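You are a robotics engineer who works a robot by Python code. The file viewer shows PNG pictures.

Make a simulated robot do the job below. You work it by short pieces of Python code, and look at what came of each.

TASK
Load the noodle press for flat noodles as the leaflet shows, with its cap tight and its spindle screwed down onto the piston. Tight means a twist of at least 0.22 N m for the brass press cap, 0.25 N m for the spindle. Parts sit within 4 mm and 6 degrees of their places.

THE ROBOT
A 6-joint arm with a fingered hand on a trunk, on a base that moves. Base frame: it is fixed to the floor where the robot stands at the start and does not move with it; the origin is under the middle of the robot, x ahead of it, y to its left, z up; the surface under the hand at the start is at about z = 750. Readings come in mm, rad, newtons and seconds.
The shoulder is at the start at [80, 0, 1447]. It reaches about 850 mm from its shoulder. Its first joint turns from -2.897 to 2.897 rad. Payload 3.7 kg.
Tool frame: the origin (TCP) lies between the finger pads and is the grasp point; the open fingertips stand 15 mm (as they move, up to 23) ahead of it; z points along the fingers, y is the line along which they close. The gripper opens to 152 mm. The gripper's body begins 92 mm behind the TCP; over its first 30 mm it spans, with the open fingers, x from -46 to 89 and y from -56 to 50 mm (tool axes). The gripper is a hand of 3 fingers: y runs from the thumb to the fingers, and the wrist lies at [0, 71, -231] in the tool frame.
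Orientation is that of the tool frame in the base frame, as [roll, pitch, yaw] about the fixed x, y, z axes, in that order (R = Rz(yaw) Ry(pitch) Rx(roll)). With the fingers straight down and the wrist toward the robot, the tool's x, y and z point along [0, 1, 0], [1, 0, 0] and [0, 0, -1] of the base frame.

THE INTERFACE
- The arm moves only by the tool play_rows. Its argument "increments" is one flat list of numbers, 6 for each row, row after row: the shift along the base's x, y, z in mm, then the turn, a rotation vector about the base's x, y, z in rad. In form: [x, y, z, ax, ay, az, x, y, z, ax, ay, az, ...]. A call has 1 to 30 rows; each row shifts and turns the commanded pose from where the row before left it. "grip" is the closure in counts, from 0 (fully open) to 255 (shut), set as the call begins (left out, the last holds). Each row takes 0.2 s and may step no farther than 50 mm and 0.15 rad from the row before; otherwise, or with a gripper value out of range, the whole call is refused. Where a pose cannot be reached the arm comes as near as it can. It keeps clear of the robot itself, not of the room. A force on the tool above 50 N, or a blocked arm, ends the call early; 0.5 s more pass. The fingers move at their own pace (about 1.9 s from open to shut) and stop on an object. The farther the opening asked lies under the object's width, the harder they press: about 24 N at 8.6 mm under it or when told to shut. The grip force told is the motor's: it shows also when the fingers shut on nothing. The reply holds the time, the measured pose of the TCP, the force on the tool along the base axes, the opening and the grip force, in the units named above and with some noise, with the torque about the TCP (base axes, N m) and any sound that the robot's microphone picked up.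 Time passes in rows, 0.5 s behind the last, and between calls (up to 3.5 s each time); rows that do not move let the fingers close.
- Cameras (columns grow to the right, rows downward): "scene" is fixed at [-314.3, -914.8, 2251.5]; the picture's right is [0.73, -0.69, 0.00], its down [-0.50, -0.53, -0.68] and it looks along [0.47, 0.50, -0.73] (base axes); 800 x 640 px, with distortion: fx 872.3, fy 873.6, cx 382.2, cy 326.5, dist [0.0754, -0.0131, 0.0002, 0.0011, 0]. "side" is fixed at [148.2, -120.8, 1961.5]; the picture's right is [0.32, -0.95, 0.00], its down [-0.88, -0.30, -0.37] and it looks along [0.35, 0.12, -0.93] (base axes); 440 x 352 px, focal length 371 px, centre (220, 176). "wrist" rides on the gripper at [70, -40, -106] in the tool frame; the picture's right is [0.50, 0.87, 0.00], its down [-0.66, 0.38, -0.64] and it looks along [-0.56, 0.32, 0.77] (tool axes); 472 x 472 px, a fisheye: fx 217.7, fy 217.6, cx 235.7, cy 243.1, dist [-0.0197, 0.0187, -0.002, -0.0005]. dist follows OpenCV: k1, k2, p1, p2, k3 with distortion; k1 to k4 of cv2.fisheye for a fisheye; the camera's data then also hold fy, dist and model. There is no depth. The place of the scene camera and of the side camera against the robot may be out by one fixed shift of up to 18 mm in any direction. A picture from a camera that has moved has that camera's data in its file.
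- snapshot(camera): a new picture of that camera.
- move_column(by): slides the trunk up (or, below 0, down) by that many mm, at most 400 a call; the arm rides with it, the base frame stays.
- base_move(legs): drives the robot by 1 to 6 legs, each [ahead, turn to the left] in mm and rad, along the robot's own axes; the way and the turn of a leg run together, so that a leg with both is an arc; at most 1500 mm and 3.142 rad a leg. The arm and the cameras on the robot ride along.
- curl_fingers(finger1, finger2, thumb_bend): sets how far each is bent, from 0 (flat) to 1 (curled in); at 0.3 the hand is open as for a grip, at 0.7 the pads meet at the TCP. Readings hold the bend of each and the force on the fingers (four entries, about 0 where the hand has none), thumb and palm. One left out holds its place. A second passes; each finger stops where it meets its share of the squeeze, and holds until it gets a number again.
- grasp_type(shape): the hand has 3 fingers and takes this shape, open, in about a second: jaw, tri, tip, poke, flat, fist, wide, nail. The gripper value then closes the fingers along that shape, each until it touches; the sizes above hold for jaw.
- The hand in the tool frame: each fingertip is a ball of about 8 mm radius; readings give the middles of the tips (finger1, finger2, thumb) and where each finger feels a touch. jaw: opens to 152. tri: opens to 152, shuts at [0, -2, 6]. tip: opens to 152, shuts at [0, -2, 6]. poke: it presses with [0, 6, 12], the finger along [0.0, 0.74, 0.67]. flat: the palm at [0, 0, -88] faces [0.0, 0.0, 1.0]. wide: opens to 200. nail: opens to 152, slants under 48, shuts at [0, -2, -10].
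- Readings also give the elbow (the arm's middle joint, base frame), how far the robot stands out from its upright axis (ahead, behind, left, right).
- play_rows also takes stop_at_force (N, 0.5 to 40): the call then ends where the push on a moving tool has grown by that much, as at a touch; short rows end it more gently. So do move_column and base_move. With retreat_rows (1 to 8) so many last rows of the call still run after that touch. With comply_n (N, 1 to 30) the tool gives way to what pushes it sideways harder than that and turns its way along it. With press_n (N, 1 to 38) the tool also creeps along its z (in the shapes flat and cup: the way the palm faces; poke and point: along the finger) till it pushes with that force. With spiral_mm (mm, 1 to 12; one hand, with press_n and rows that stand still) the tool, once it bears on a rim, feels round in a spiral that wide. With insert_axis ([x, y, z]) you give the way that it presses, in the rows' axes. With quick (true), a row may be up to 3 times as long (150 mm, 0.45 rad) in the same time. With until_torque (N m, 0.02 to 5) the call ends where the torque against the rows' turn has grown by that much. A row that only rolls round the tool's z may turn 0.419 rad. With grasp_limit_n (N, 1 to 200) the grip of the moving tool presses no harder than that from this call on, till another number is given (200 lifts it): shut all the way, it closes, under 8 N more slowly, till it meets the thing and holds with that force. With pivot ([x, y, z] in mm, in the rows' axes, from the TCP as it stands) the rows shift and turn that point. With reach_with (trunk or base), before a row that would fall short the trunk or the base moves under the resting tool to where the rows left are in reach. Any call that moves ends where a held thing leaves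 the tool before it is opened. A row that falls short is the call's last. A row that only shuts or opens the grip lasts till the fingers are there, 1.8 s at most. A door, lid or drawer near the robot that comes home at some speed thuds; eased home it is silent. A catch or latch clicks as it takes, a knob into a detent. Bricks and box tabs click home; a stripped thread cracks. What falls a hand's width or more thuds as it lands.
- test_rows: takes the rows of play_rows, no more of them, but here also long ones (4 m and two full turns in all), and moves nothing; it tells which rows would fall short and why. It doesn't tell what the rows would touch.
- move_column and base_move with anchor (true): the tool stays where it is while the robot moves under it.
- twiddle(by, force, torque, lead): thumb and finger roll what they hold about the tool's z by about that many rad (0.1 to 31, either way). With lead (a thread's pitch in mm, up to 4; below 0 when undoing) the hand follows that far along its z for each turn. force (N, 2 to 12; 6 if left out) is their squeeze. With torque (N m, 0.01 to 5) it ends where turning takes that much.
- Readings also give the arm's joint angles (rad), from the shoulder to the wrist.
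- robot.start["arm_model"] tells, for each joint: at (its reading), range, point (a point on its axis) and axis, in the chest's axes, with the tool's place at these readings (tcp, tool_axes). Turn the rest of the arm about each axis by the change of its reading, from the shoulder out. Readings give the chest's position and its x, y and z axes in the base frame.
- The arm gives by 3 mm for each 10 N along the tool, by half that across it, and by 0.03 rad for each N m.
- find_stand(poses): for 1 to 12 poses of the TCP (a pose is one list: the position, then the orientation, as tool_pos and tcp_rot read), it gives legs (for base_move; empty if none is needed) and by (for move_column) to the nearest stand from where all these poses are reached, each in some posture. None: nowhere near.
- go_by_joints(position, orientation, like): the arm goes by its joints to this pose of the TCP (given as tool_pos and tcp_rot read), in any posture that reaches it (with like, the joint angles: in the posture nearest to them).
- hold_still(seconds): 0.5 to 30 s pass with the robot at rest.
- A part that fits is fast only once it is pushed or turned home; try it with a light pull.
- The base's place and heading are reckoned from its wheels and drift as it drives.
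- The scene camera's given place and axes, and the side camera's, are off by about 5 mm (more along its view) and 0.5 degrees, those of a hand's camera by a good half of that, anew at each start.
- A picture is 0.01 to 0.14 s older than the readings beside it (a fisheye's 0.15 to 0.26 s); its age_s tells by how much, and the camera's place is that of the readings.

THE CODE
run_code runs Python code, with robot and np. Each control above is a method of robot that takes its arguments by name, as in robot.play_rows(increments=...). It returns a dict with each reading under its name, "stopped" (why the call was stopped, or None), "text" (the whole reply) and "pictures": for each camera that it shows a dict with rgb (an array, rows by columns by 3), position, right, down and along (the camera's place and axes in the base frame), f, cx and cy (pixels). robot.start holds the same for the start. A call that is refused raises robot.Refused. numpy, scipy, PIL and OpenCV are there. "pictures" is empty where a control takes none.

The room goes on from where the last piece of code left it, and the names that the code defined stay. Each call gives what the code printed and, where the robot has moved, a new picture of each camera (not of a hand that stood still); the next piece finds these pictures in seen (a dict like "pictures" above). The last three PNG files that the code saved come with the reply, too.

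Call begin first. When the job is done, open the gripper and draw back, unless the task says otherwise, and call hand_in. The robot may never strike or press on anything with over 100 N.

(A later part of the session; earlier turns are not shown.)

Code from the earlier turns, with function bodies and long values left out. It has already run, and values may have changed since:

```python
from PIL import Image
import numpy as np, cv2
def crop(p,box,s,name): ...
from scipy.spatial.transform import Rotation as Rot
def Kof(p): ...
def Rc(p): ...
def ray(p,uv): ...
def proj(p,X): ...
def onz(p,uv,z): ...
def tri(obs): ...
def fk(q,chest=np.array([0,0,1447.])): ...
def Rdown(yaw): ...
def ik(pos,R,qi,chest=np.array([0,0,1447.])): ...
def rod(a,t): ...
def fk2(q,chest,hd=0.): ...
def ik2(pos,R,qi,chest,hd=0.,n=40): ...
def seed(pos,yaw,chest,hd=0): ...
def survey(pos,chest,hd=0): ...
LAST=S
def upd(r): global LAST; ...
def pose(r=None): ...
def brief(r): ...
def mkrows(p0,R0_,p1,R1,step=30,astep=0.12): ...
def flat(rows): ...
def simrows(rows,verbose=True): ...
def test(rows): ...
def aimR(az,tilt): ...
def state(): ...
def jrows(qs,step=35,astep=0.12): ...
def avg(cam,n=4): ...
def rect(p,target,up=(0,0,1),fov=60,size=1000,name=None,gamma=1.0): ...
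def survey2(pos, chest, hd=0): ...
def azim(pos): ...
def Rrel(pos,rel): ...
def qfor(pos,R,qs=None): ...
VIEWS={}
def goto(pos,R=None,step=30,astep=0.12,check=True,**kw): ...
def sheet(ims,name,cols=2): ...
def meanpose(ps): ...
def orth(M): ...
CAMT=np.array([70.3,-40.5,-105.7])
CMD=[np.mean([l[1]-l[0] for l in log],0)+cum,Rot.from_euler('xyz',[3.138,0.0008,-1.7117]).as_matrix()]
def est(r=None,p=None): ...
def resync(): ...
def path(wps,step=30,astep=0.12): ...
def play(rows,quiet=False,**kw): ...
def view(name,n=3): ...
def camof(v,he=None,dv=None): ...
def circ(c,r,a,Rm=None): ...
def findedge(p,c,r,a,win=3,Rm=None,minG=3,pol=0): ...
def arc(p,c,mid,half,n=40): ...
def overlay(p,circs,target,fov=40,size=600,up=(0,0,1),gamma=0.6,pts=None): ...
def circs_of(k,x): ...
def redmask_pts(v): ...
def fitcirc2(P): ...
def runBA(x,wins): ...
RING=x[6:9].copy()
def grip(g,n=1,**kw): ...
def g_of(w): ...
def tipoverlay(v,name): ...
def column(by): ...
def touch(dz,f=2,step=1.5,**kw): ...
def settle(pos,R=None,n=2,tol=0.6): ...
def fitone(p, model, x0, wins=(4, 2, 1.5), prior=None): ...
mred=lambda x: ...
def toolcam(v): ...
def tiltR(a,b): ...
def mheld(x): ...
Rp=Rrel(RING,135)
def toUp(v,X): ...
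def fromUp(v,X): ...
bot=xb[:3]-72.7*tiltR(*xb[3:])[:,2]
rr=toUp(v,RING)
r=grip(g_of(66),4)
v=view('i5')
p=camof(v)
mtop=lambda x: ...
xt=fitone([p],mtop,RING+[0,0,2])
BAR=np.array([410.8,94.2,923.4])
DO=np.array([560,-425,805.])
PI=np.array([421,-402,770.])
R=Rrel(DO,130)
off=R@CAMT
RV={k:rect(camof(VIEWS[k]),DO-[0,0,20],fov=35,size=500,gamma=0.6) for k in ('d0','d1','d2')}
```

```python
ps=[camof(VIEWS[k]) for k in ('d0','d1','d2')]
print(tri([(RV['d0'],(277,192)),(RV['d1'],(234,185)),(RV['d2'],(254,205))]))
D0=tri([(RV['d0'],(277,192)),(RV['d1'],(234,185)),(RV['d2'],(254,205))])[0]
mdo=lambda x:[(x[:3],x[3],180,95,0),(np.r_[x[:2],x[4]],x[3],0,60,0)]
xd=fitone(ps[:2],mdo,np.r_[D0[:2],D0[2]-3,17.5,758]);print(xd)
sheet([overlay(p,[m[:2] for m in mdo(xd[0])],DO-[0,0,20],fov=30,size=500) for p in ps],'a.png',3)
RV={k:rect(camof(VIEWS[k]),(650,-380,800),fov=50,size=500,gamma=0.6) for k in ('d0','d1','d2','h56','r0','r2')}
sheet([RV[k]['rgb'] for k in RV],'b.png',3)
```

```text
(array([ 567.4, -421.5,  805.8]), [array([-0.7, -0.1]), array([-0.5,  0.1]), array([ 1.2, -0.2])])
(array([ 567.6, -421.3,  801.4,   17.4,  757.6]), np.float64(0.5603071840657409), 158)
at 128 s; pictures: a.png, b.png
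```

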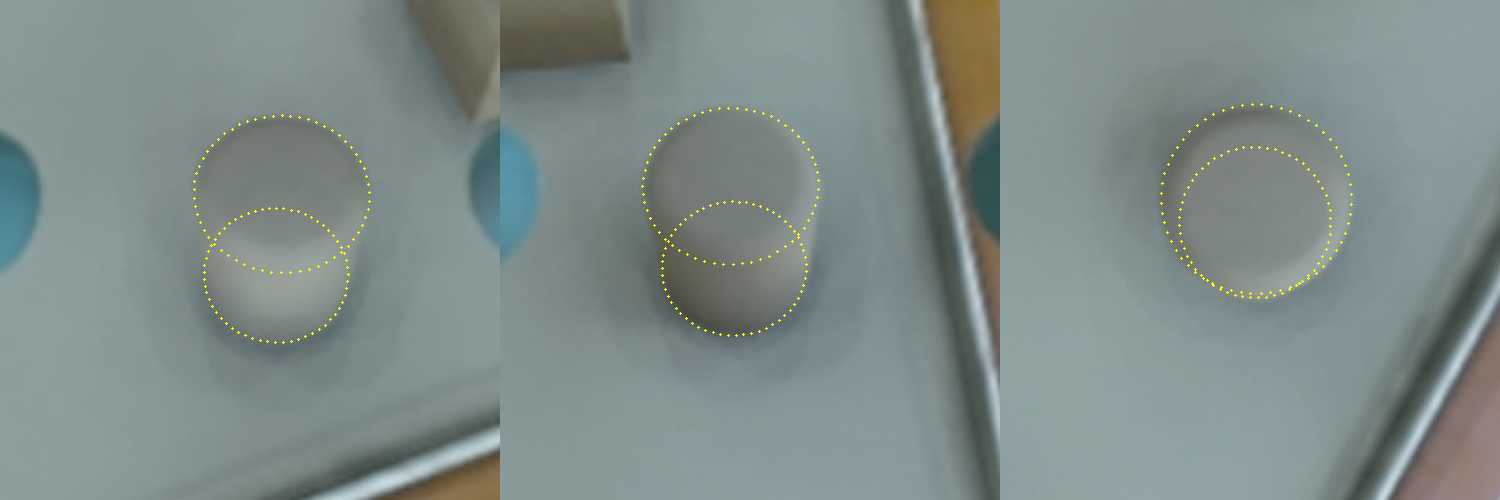

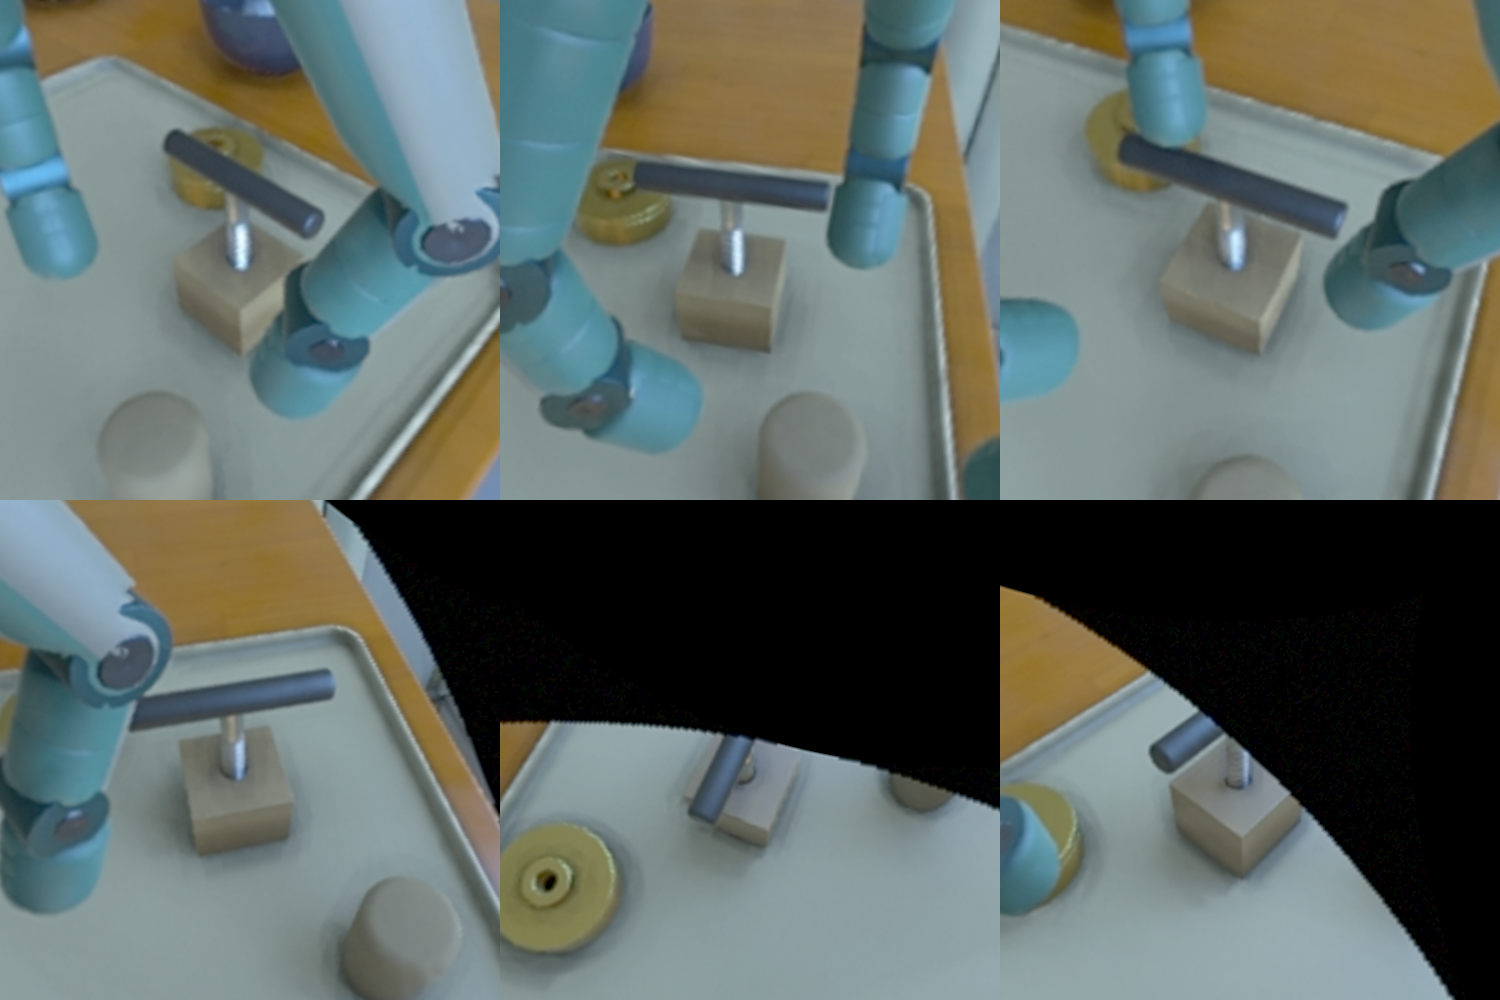

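```python
print('T ends',tri([(RV['d0'],(172,144)),(RV['d1'],(137,176)),(RV['d2'],(126,151))]),tri([(RV['d0'],(313,223)),(RV['d1'],(328,196)),(RV['d2'],(338,219)),(RV['h56'],(332,184))]))
print('hole',tri([(RV['d0'],(239,262)),(RV['d1'],(234,266)),(RV['d2'],(234,260)),(RV['h56'],(235,270)),(RV['r2'],(239,278))]))
DO=np.array([567.5,-421.4,805.3]);Rg=Rrel(DO,135)
goto(CMD[0]+[0,0,10],quiet=True)
goto(DO+[0,0,72],Rg,grip=g_of(58))
goto(DO+[0,0,30],Rg,step=15)
mdo2=lambda x:mdo(np.r_[x,xd[0][2:]])
v=view('d3');xx=fitone([camof(v)],mdo2,DO[:2]);print(xx)
assert np.linalg.norm(xx[0]-DO[:2])<2.5 and xx[1]<0.8
tg=np.r_[DO[:2],800.5]
goto(CMD[0]+(tg-v['tool'][0]),Rg,step=8,stop_at_force=4)
v=view('d4');xx=fitone([camof(v)],mdo2,DO[:2]);print(xx,v['tool'][0])
Image.fromarray(overlay(camof(v),[m[:2] for m in mdo2(DO[:2])],DO-[0,0,15],fov=55,size=700)).save('a.png')
```

```text
T ends (array([ 648.4, -331.7,  832.4]), [array([-0.3, -1.1]), array([0.4, 1.5]), array([ 0.3, -0.5])]) (array([ 650.8, -411.3,  836.1]), [array([-1.7,  0.6]), array([-0.1, -0.2]), array([2.2, 3.6]), array([-2., -3.])])
hole (array([ 649.8, -372.8,  787.4]), [array([-0.1, -0.8]), array([0.8, 1.1]), array([-0.1,  0.7]), array([-0.9, -0.5]), array([-0. , -0.4])])
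t 129.5 pos [568.0, -421.8, 877.0] rot [3.14, 0.006, -2.88] F [0.6, 1.3, -0.6] T [-0.01, 0.0, -0.01] w 55.0 ff 0.1 stop None
   est-cmd [ 1.  -0.2 -0.5] [0.0033, -0.0048, -0.0062] []
t 130.5 pos [569.2, -422.0, 834.4] rot [3.138, 0.001, -2.88] F [0.1, -0.1, -0.6] T [-0.01, -0.01, -0.02] w 57.7 ff 0.1 stop None
   est-cmd [ 1.4  0.  -1. ] [0.004, 0.0005, -0.0058] []
(array([ 568.5, -420.6]), np.float64(0.5405898372959578), 79)
t 132.9 pos [566.4, -421.2, 801.3] rot [3.139, 0.002, -2.881] F [-0.2, -0.2, -0.2] T [-0.01, 0.0, 0.01] w 57.7 ff 0.1 stop None
   est-cmd [1.1 0.2 0.1] [0.0026, -0.0016, -0.0072] []
(array([ 567.7, -421. ]), np.float64(0.7214224815182968), 75) [ 566.3 -421.   801.4]
at 133 s; pictures: scene, wrist, side, a.png
```

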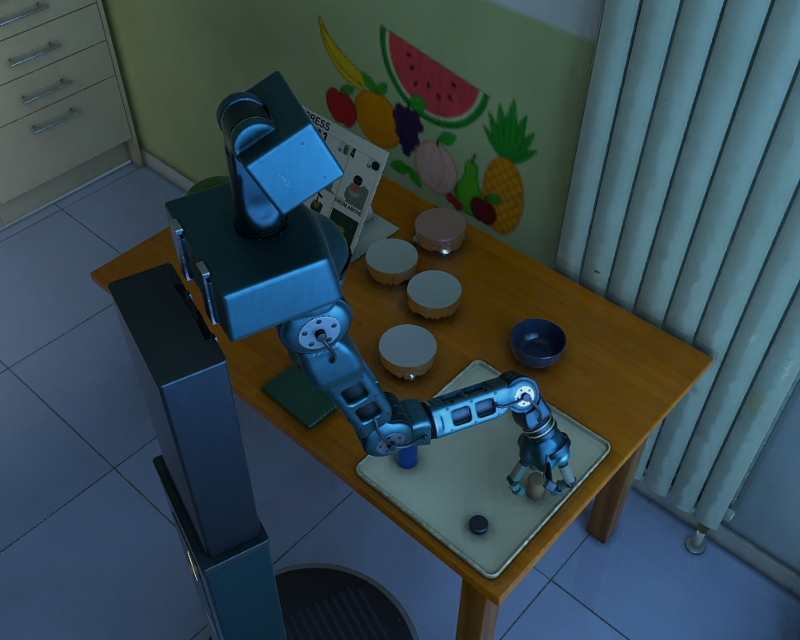

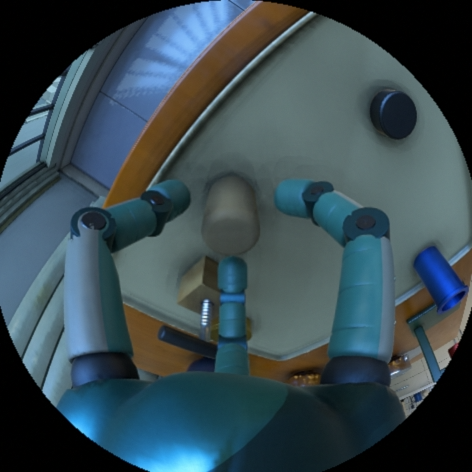

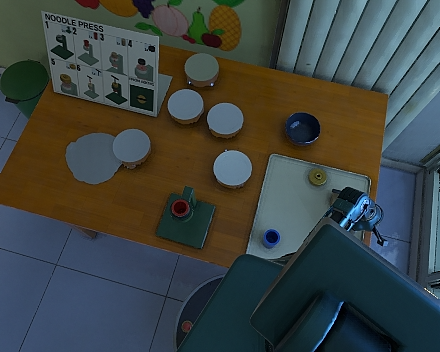

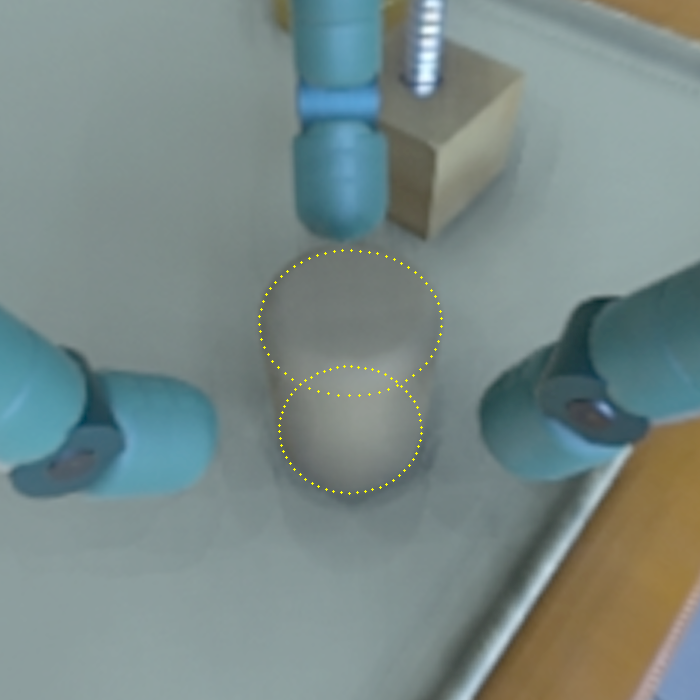

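```python
play([[1.2,0,-0.5,0,0,0],[0]*6],grip=g_of(42),quiet=True)
v=view('d5')
r=grip(255,8,grasp_limit_n=6);print(r['finger forces'],r['fingertips'],r.get('touch'))
goto(CMD[0]+[0,0,30],step=6)
goto(np.r_[CMD[0][:2],900],step=20)
v=view('d6');print(LAST['mean force'])
def mhd(x):
    Rm=tiltR(x[3],x[4]);c=np.array(x[:3])
    return [(c,17.4,180,95,0,Rm),(c-43.8*Rm[:,2],17.4,0,65,0,Rm)]
for k in ('d5','d6'):
    p=toolcam(VIEWS[k]);xh=fitone([p],mhd,[0,0,0.8,0,0],prior=[3,3,0.7,0.05,0.05]);print(np.round(xh[0],4).tolist(),xh[1:])
Image.fromarray(overlay(p,[(m[0],m[1],m[5]) for m in mhd(xh[0])],(0,0,-15),fov=45,size=700)).save('a.png')
```

```text
t 137.1 pos [567.3, -421.5, 799.6] rot [3.139, 0.002, -2.88] F [-0.1, -1.0, 0.2] T [-0.08, -0.01, -0.03] w 30.4 ff 5.6 stop None
   est-cmd [ 1.3  0.1 -0.6] [0.0029, -0.0012, -0.006] []
[5.0, 4.8, 0.0, 0.1, 5.2, 0.0] [[20.8, 12.3, 6.2], [-19.7, 12.8, 6.6], [0.7, -22.7, 5.3]] [[15.3, 9.8, 5.7], [-15.2, 9.4, 6.3], [0.3, -15.9, 5.7]]
t 138.5 pos [565.8, -422.1, 831.0] rot [3.141, 0.002, -2.879] F [-0.4, -0.1, -0.6] T [0.01, 0.0, 0.0] w 30.4 ff 6.1 stop None
   est-cmd [-0.2 -0.2  0.1] [0.0023, -0.0021, -0.0062] []
t 139.7 pos [565.8, -421.4, 899.4] rot [3.141, 0.002, -2.879] F [-0.1, -0.4, 0.0] T [0.01, 0.0, -0.05] w 30.4 ff 6.3 stop None
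   est-cmd [-0.8  0.3 -1.1] [0.0017, -0.0014, -0.0056] []
[0.08, 0.07, -0.82]
[-1.4286, -0.7648, 1.4444, -0.0535, -0.0238] (np.float64(0.49732722429514076), 79)
[-1.8151, -1.9929, 1.3648, -0.054, -0.0385] (np.float64(0.47707216190747875), 85)
at 140 s; pictures: scene, wrist, side, a.png
```

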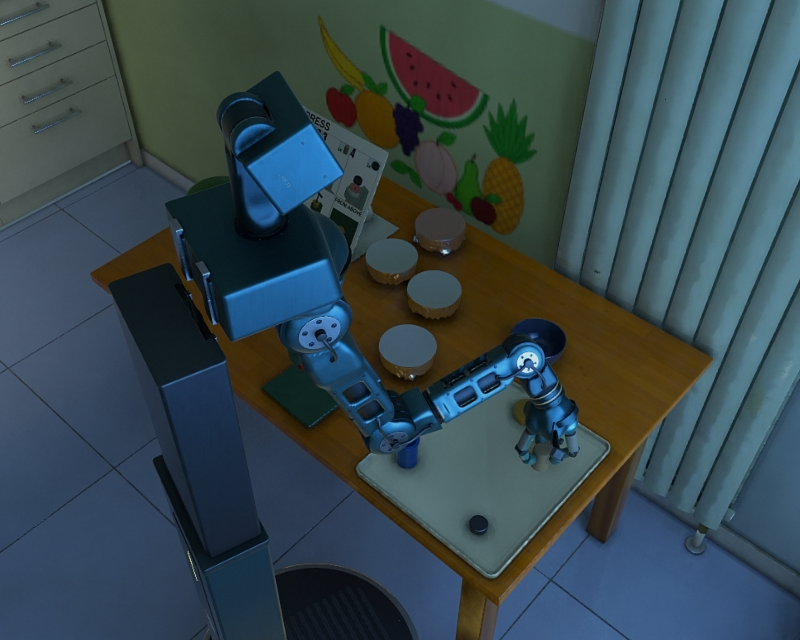

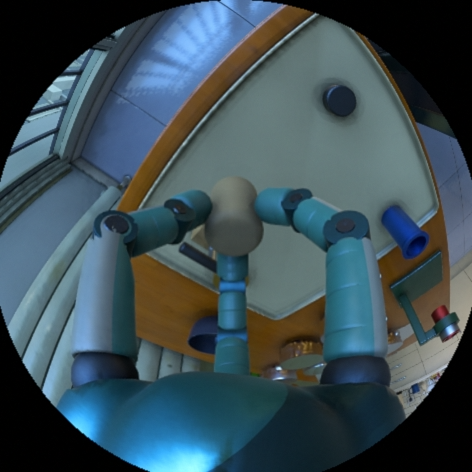

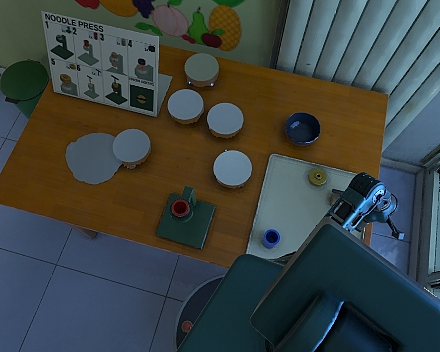

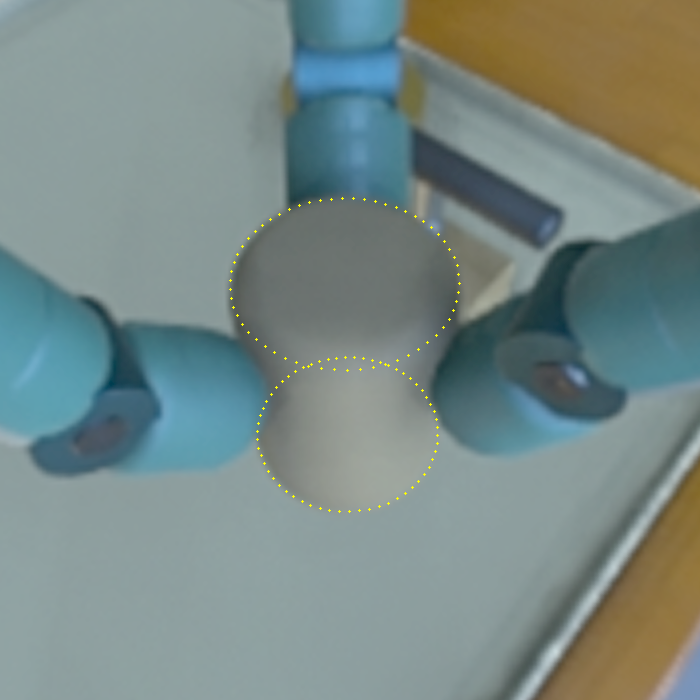

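```python
column(70);resync()
goto((560,-150,1005),Rrel((560,-150,0),135),step=25,quiet=True)
goto(np.r_[BAR[:2],1005],Rp,step=25,quiet=True)
goto(np.r_[BAR[:2],980],Rp,step=10)
v=view('d7');p=toolcam(v)
xh=fitone([p],mhd,xh[0],prior=[3,3,0.7,0.05,0.05]);print(np.round(xh[0],4).tolist(),xh[1:])
bot=np.array([0,-0.6,-45.6]);print(fromUp(v,bot)-BAR)
rr=toUp(v,BAR)
Image.fromarray(overlay(p,[(m[0],m[1],m[5]) for m in mhd(xh[0])]+[(rr,25.05),(rr,18.9)],(0,0,-35),fov=45,size=800)).save('a.png')
```

```text
t 141.6 pos [564.9, -421.4, 967.2] rot [3.139, 0.001, -2.879] F [0.1, 0.3, -0.4] T [-0.02, 0.0, 0.02] w 30.4 ff 6.2 stop None
   chest [124.9, -193.7, 1455.8] est-cmd [-1.1  0.2 -2.8]
t 148.4 pos [411.6, 93.7, 980.4] rot [3.141, -0.003, -1.378] F [-0.1, 0.7, -0.4] T [0.01, 0.01, -0.04] w 30.4 ff 5.4 stop None
   est-cmd [ 0.4 -0.3 -0.4] [-0.0021, 0.0006, 0.0012] []
[-1.9494, -1.6219, 1.5774, -0.0606, -0.0246] (np.float64(0.36638862142633627), 85)
[-0.5 -1.  11.1]
at 149 s; pictures: scene, wrist, side, a.png
```

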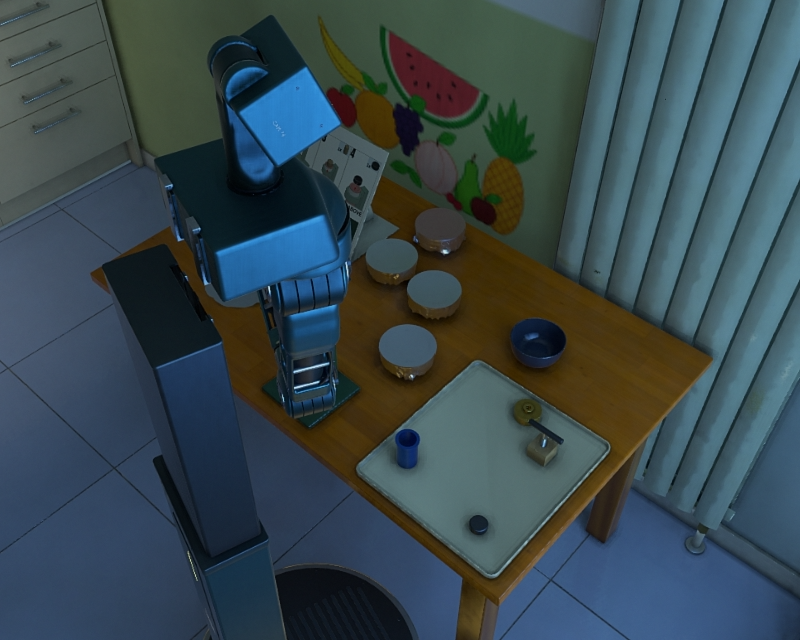

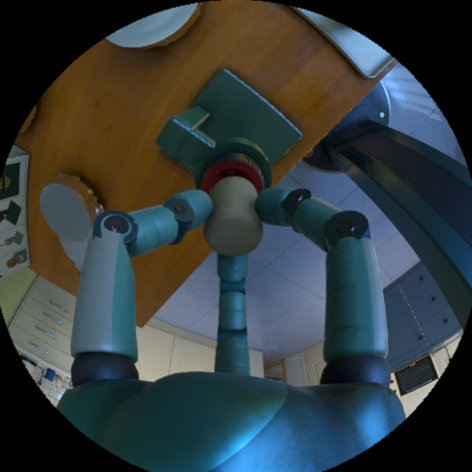

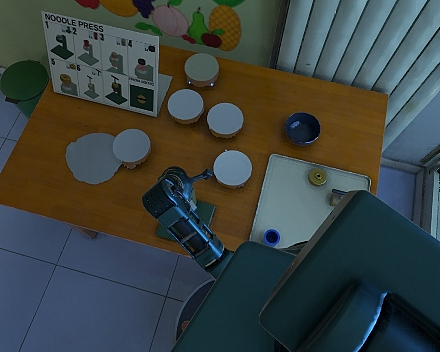

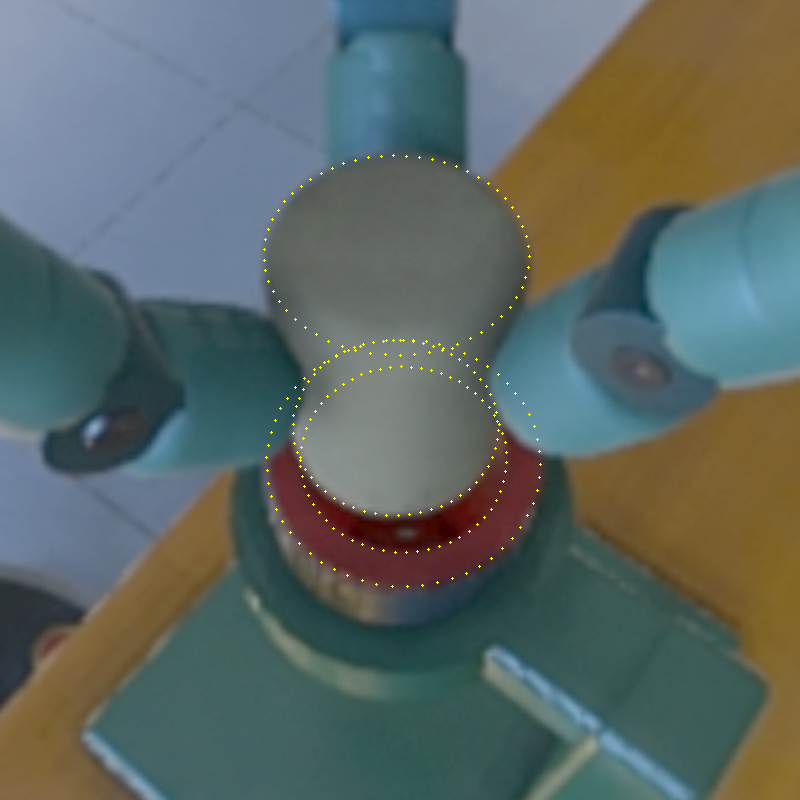

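```python
play([[0.3,0.8,-5,0,0,0]],quiet=True)
r=touch(-37,2.5,1.3);print(r['finger forces'],r.get('touch'))
v=view('d8');print(fromUp(v,bot)-BAR,LAST['mean force'])
_=rect(camof(v),BAR,fov=50,size=700,gamma=0.6,name='a.png')
```

```text
t 155.7 pos [410.9, 94.5, 938.7] rot [3.14, -0.002, -1.378] F [0.7, -0.1, -1.3] T [0.0, 0.0, 0.0] w 32.1 ff 6.3 stop None
   est-cmd [-0.5 -0.4 -0.3] [-0.0024, 0.0016, 0.001] []
[5.1, 4.9, 0.0, 0.0, 5.1, 0.0] [[14.3, 10.2, 5.2], [-15.3, 9.9, 6.5], [0.3, -15.8, 5.7]]
[ -0.7  -0.2 -30.5] [-0.36, 0.06, -0.92]
at 156 s; pictures: scene, wrist, side, a.png
```

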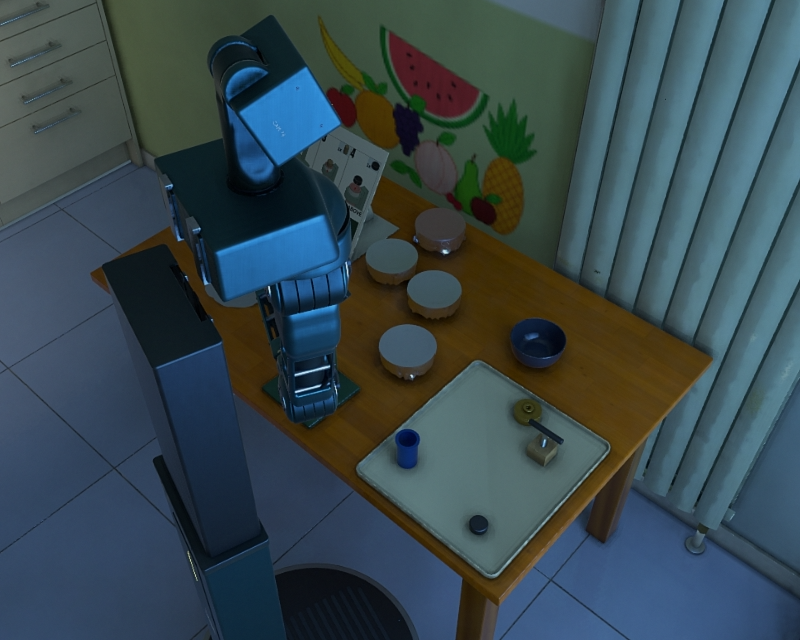

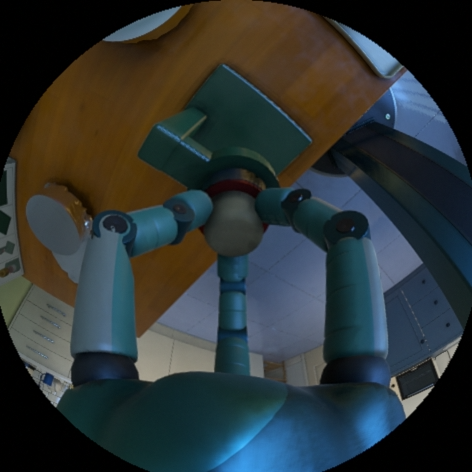

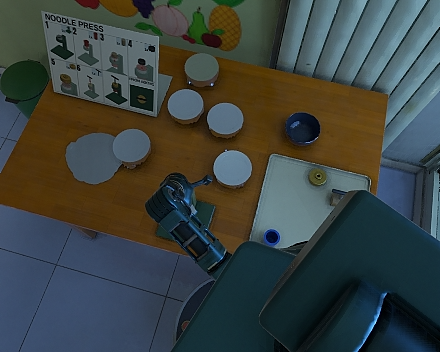

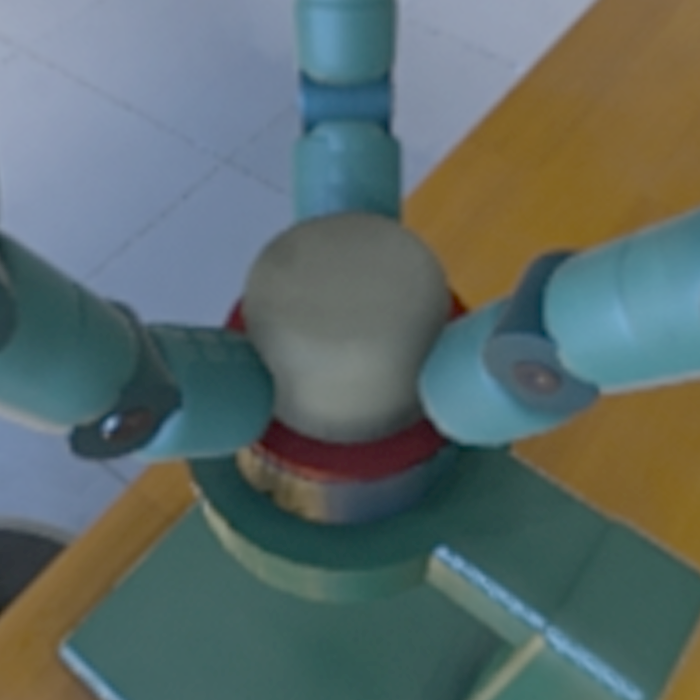

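```python
r=grip(g_of(56),4);print([l for l in r['text'].split('\n')][-3:])
goto(np.r_[CMD[0][:2],965],step=10)
view('d9')
off=Rp@CAMT
goto(BAR+[-off[0]*.85,-off[1]*.85,42],Rp);view('d10')
RV={k:rect(camof(VIEWS[k]),BAR-[0,0,10],fov=35,size=700,gamma=0.6) for k in ('d9','d10')}
sheet([RV[k]['rgb'] for k in RV],'a.png')
```

```text
t 158.1 pos [410.9, 94.5, 939.0] rot [3.14, -0.002, -1.376] F [0.3, 0.3, 0.0] T [0.0, -0.01, -0.02] w 55.8 ff 0.2 stop None
   est-cmd [-0.4 -0.2  0.2] [-0.0018, 0.0011, 0.0024] []
['stands out: [298.0, 268.0, 403.0, 304.0]', 'chest position: [125.5, -194.1, 1454.9]', 'chest axes: [[0.9679, -0.2514, 0.0], [0.2514, 0.9679, -0.0001], [0.0, 0.0001, 1.0]]']
t 159.1 pos [412.7, 94.0, 965.8] rot [3.14, 0.0, -1.378] F [-0.8, 0.3, -0.5] T [-0.01, -0.01, 0.0] w 55.8 ff 0.1 stop None
   est-cmd [ 0.9 -0.9 -0.4] [-0.0011, 0.0013, 0.0013] []
t 160.8 pos [366.4, 145.2, 965.8] rot [3.14, -0.002, -1.378] F [0.5, -0.2, -1.0] T [0.01, -0.01, 0.02] w 55.8 ff 0.0 stop None
   est-cmd [ 0.1 -0.7 -0.1] [-0.0018, 0.0012, 0.0013] []
at 161 s; pictures: scene, wrist, side, a.png
```

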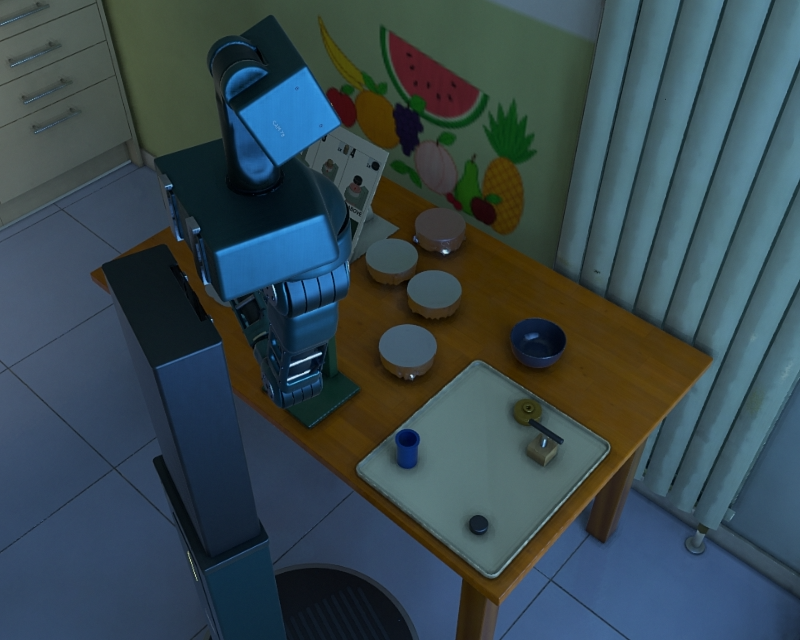

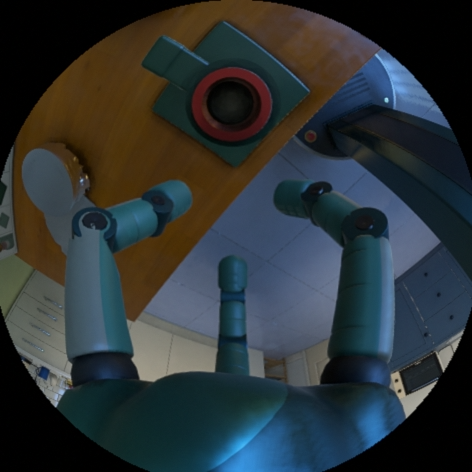

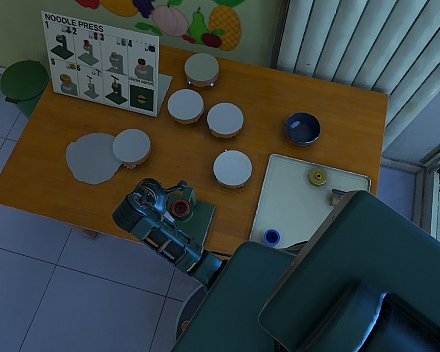

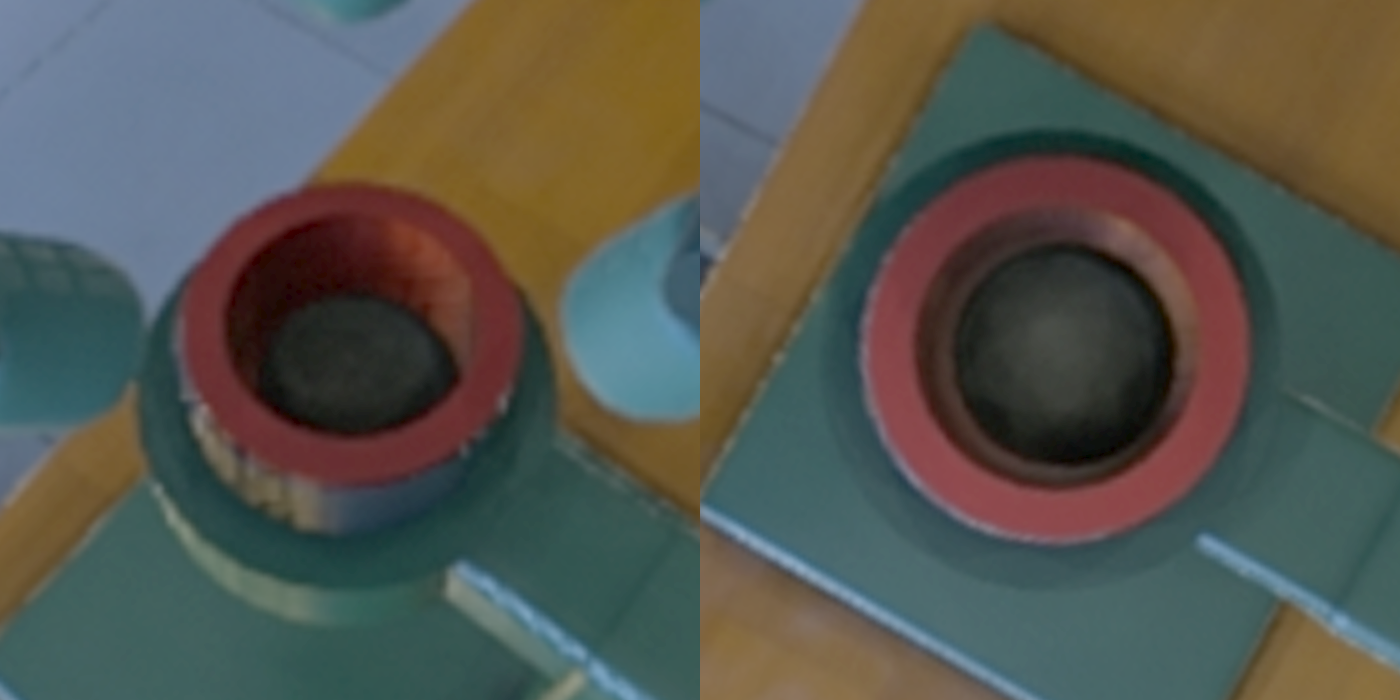

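```python
ps=[camof(VIEWS[k]) for k in ('i5','d9','d10')]
mtop2=lambda x:[(x[:3],x[3],180,100,0),(x[:3],x[4],0,178,0)]
xt=fitone(ps,mtop2,np.r_[BAR,25.05,18.7],wins=(2,1.5));print(np.round(xt[0],2).tolist(),xt[1:])
for z in (905,902,899,896,893): print(z,np.linalg.norm(onz(RV['d9'],(352,294),z)[:2]-BAR[:2]))
goto(np.r_[CMD[0][:2],1000],quiet=True)
goto((560,-150,1000),Rrel((560,-150,0),135),quiet=True)
goto((470,-390,930),Rrel(PI,135),quiet=True)
column(-40);resync()
PI=np.array([426,-400,772.])
goto(PI+[0,0,50],Rrel(PI,165));view('p0')
goto(PI+[0,0,50],Rrel(PI,95));view('p1')
R=Rrel(PI,135);off=R@CAMT
goto(PI+[-off[0]*.8,-off[1]*.8,40],R);view('p2')
RV={k:rect(camof(VIEWS[k]),PI-[0,0,8],fov=28,size=500,gamma=0.5) for k in ('p0','p1','p2')}
sheet([RV[k]['rgb'] for k in RV],'a.png',3)
```

```text
[411.36, 94.2, 924.25, 25.14, 18.7] (np.float64(0.6078909089339031), 235)
905 14.812503967808752
902 16.52573723912068
899 18.23902305952073
896 19.952347892019088
893 21.665702481381633
t 168.3 pos [472.1, -391.9, 888.5] rot [3.136, 0.001, -3.06] F [0.6, 0.4, -0.1] T [0.03, -0.01, -0.02] w 55.8 ff 0.0 stop None
   chest [126.5, -194.0, 1417.2] est-cmd [ 2.2 -1.5 -2.5]
t 169.8 pos [425.2, -402.0, 821.6] rot [-3.14, -0.001, -2.534] F [-0.4, -0.6, 1.0] T [0.05, 0.01, -0.03] w 55.9 ff 0.1 stop None
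   est-cmd [-0.9 -1.6 -1.3] [-0.0018, -0.0008, -0.0059] []
t 172.9 pos [425.8, -400.7, 822.2] rot [-3.139, -0.001, 2.525] F [-0.3, 0.3, -0.8] T [0.0, 0.02, -0.02] w 55.9 ff 0.1 stop None
   est-cmd [-0.1 -0.5 -0.3] [-0.0009, 0.002, -0.0065] []
t 174.9 pos [480.1, -363.2, 812.4] rot [-3.136, -0.007, -3.054] F [-0.9, -0.1, -0.2] T [0.02, 0.0, 0.01] w 55.9 ff 0.0 stop None
   est-cmd [ 0.7  0.2 -0.3] [-0.0055, 0.007, 0.001] []
at 175 s; pictures: scene, wrist, side, a.png
```

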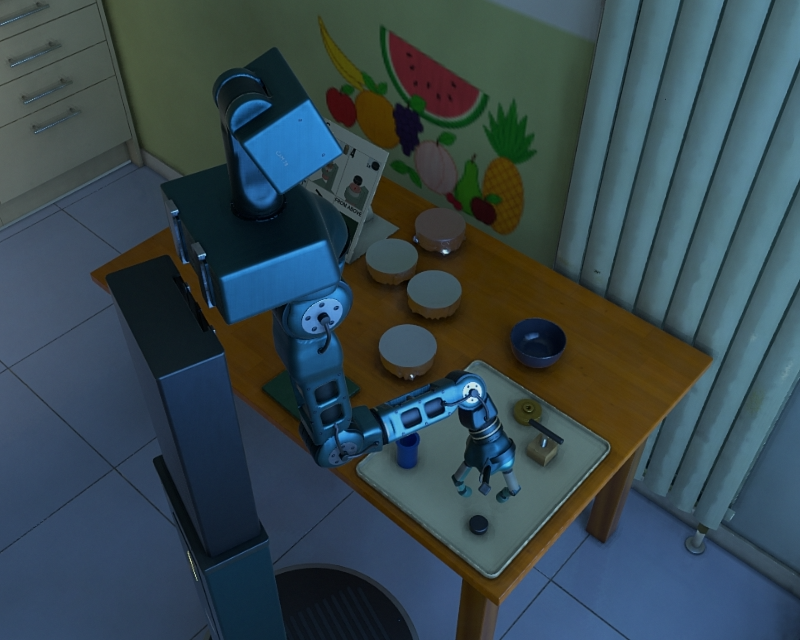

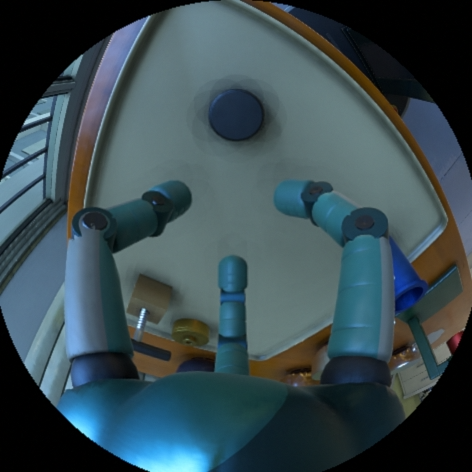

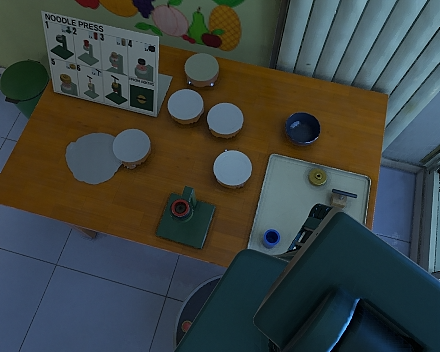

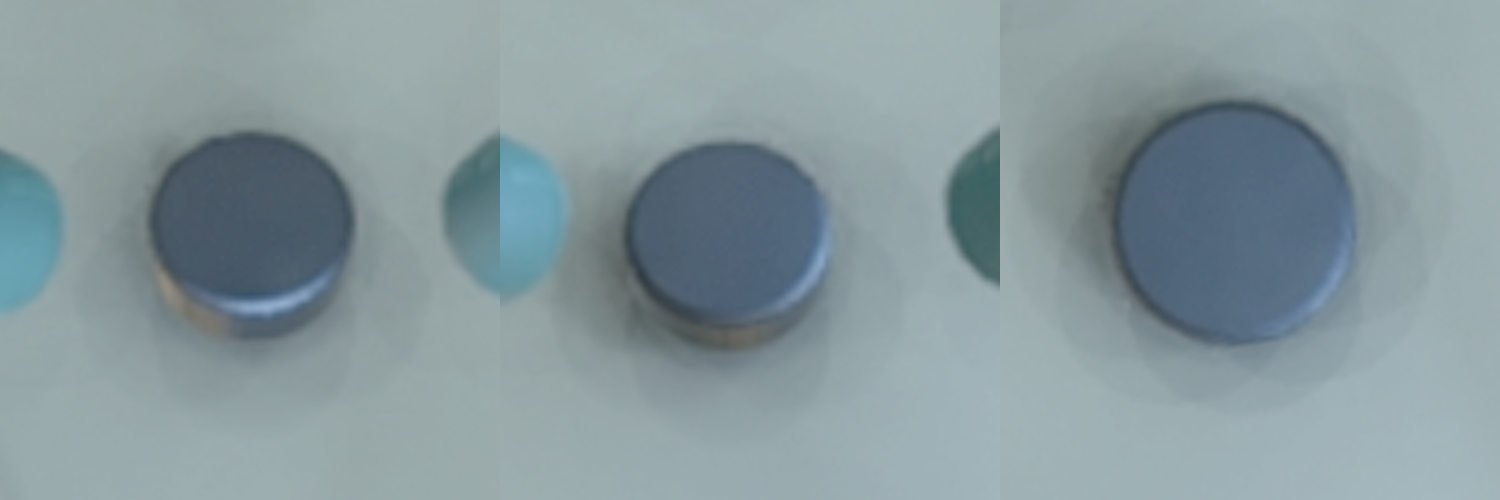

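```python
ps=[camof(VIEWS[k]) for k in ('p0','p1','p2')]
P0_=tri([(RV['p0'],(252,216)),(RV['p1'],(228,229)),(RV['p2'],(234,220))]);print(P0_)
xp=fitone(ps[:2],mdo,np.r_[P0_[0][:2],P0_[0][2]-1,18,756]);print(np.round(xp[0],2).tolist(),xp[1:])
xp2=fitone(ps,lambda x:[(x[:3],x[3],180,100,0)],xp[0][:4]);print(np.round(xp2[0],2).tolist(),xp2[1:])
sheet([overlay(p,[m[:2] for m in mdo(xp[0])],PI-[0,0,8],fov=24,size=500,gamma=0.5) for p in ps],'a.png',3)
```

```text
(array([ 428.5, -396.2,  768.3]), [array([0.8, 0.1]), array([-1.1, -0.3]), array([0.2, 1.5])])
[428.21, -396.38, 768.34, 18.18, 756.01] (np.float64(0.3932339105937018), 156)
[428.4, -396.12, 767.74, 18.3] (np.float64(0.3805133354745062), 118)
at 175 s; pictures: a.png
```

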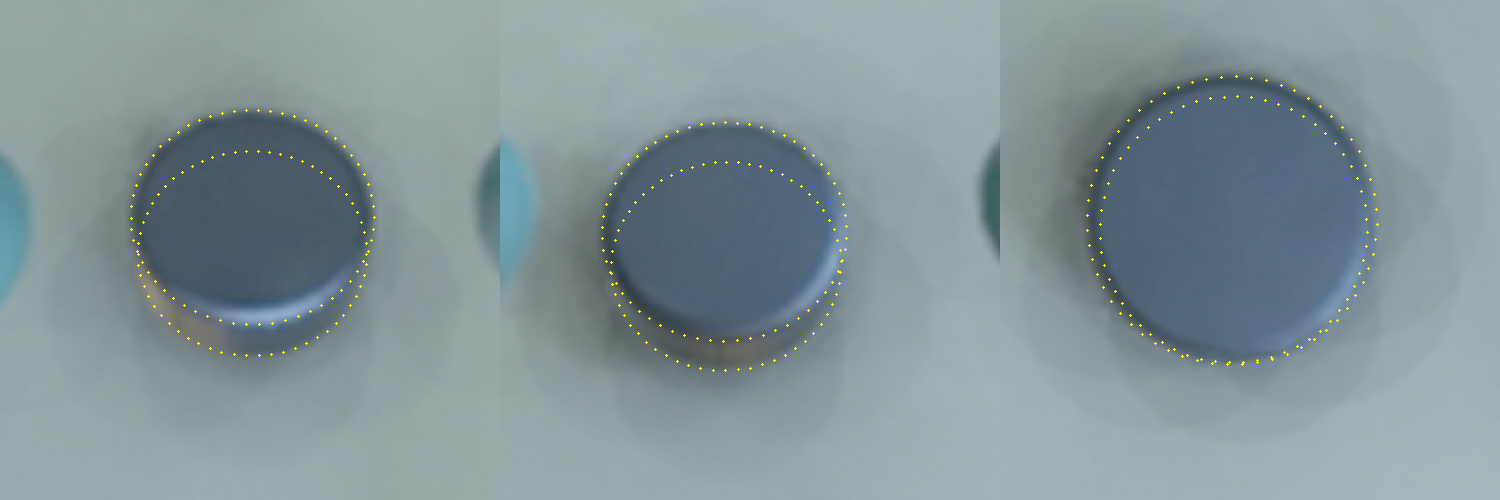

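```python
PI=np.array([428.35,-396.2,769.6]);Rg=Rrel(PI,135)
goto(PI+[0,0,42],Rg)
goto(PI+[0,0,22],Rg,step=10)
mp2=lambda x:mdo(np.r_[x,768.2,18.2,756.0])
v=view('p3');xx=fitone([camof(v)],mp2,PI[:2]);print(xx)
assert np.linalg.norm(xx[0]-PI[:2])<2.5 and xx[1]<0.8
goto(CMD[0]+(np.r_[PI[:2],778]-v['tool'][0]),Rg,step=5,stop_at_force=3)
r=touch(-11,1.5,0.7);print(r.get('touch'))
v=view('p4');xx=fitone([camof(v)],mp2,PI[:2]);print(xx,v['tool'][0],Rot.from_matrix(v['tool'][1]@Rg.T).as_rotvec()*1000)
```

```text
t 176.4 pos [428.0, -396.3, 811.3] rot [3.14, 0.001, -3.043] F [0.2, -1.1, -0.9] T [0.01, -0.02, 0.02] w 55.9 ff 0.0 stop None
   est-cmd [-0.4 -0.5 -0.8] [0.0013, -0.0002, -0.0041] []
t 177.2 pos [430.5, -396.9, 791.7] rot [3.141, -0.003, -3.042] F [-0.8, -0.6, 0.7] T [-0.03, 0.01, -0.03] w 55.9 ff 0.0 stop None
   est-cmd [ 1.8 -0.3 -0.8] [-0.0004, 0.0032, -0.0026] []
(array([ 428.5, -395.5]), np.float64(0.3476244770661788), 78)
t 178.7 pos [427.9, -395.4, 779.3] rot [3.141, -0.001, -3.042] F [0.3, 0.2, -0.2] T [0.01, 0.02, 0.03] w 55.9 ff 0.0 stop None
   est-cmd [0.9 0.5 0.6] [-0.0005, 0.0023, -0.0035] []
t 182.1 pos [428.0, -396.1, 770.3] rot [3.141, -0.001, -3.042] F [1.1, -0.1, 0.0] T [0.0, -0.03, 0.04] w 55.9 ff 0.1 stop stopped in row 15: the force on the tool changed by as much as was asked; the commanded pose now lies on the row's line, as far along as the tool got
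   est-cmd [0. 0. 0.] [0.0, 0.0, 0.0] []
None
(array([ 429. , -396.1]), np.float64(0.478120686980207), 79) [ 428.  -396.5  769.5] [-0.7  1.8 -3.5]
at 183 s; pictures: scene, wrist, side
```

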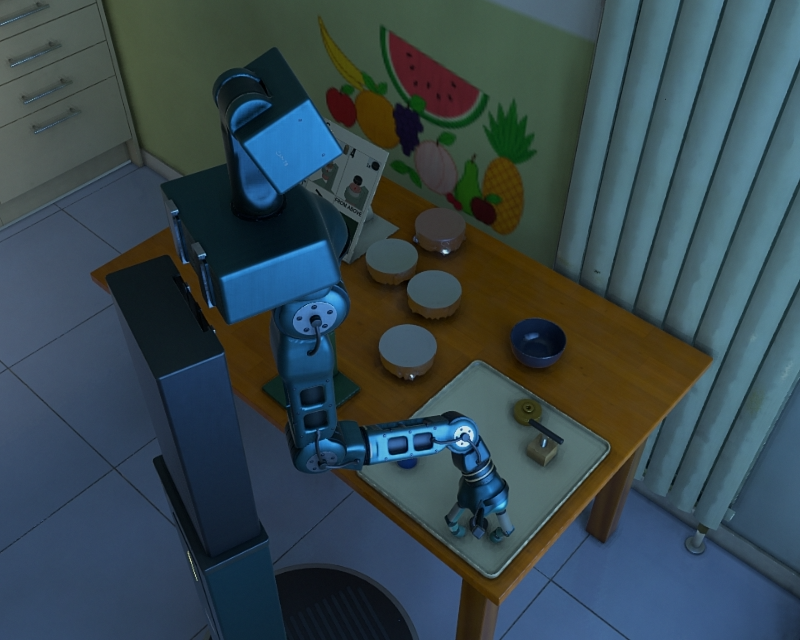

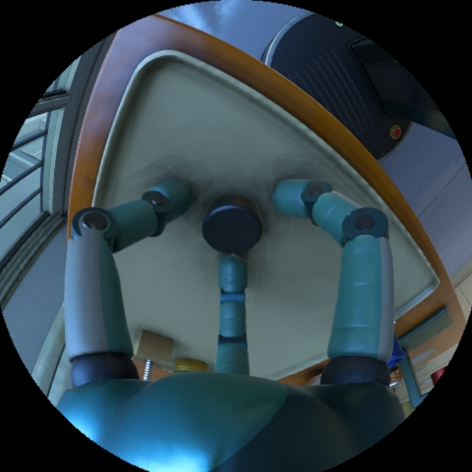

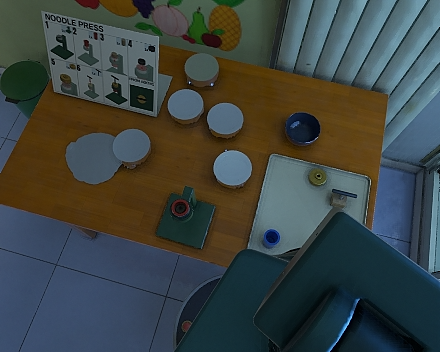

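```python
play([[0.5,0.2,2.6,0,0,0],[0]*6],quiet=True)
r=grip(g_of(42),2)
v=view('p5');print(v['tool'][0])
r=grip(255,8,grasp_limit_n=6);print(r['finger forces'],r['fingertips'],r.get('touch'))
v=view('p6')
goto(CMD[0]+[0,0,24],step=5)
v=view('p7');print(LAST['mean force'],LAST['fingertips'])
def mhp(x):
    Rm=tiltR(x[3],x[4]);c=np.array(x[:3])
    return [(c,18.2,180,95,0,Rm),(c-12.2*Rm[:,2],18.2,0,45,0,Rm)]
ims=[]
for k in ('p5','p6','p7'):
    p=toolcam(VIEWS[k]);xh=fitone([p],mhp,[0,0,-4.3,0,0],prior=[3,3,1,0.05,0.05]);print(np.round(xh[0],3).tolist(),xh[1:])
    ims.append(overlay(p,[(m[0],m[1],m[5]) for m in mhp(xh[0])],(0,0,-10),fov=35,size=500,gamma=0.5))
sheet(ims,'a.png',3)
```

```text
t 184.4 pos [428.3, -396.3, 772.2] rot [3.141, -0.003, -3.042] F [0.1, -0.1, 0.3] T [0.02, -0.03, -0.01] w 39.3 ff 0.0 stop None
   est-cmd [-0.4 -0.4 -0.3] [-0.0006, 0.0013, 0.0001] []
[ 428.7 -396.6  771.9]
t 187.1 pos [428.3, -396.2, 772.1] rot [3.141, -0.003, -3.042] F [0.5, -0.1, 0.6] T [-0.01, 0.01, -0.01] w 30.8 ff 5.7 stop None
   est-cmd [-0.4 -0.4 -0.4] [-0.0006, 0.0013, 0.0001] []
[6.0, 5.7, 0.0, 0.0, 5.5, 0.0] [[21.4, 12.0, 6.2], [-21.5, 12.6, 6.1], [-0.4, -22.5, 5.4]] [[15.1, 9.8, 5.9], [-15.8, 9.9, 6.2], [0.4, -17.5, 6.2]]
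t 188.9 pos [427.5, -396.2, 795.5] rot [-3.141, -0.003, -3.042] F [0.3, 0.2, -0.9] T [0.04, -0.02, 0.01] w 30.8 ff 6.4 stop None
   est-cmd [-1.  -0.3 -0.8] [-0.0016, 0.0015, -0.0003] []
[-0.14, 0.4, 0.05] [[21.4, 12.0, 6.2], [-21.5, 12.6, 6.1], [-0.4, -22.5, 5.4]]
[-1.029, -0.333, -4.524, 0.041, 0.027] (np.float64(0.4660474703938469), 85)
[-0.471, -0.572, -4.202, 0.053, 0.031] (np.float64(0.37805194718868346), 83)
[-0.15, -0.512, -3.441, 0.031, 0.016] (np.float64(0.2839614275636448), 85)
at 189 s; pictures: scene, wrist, side, a.png
```

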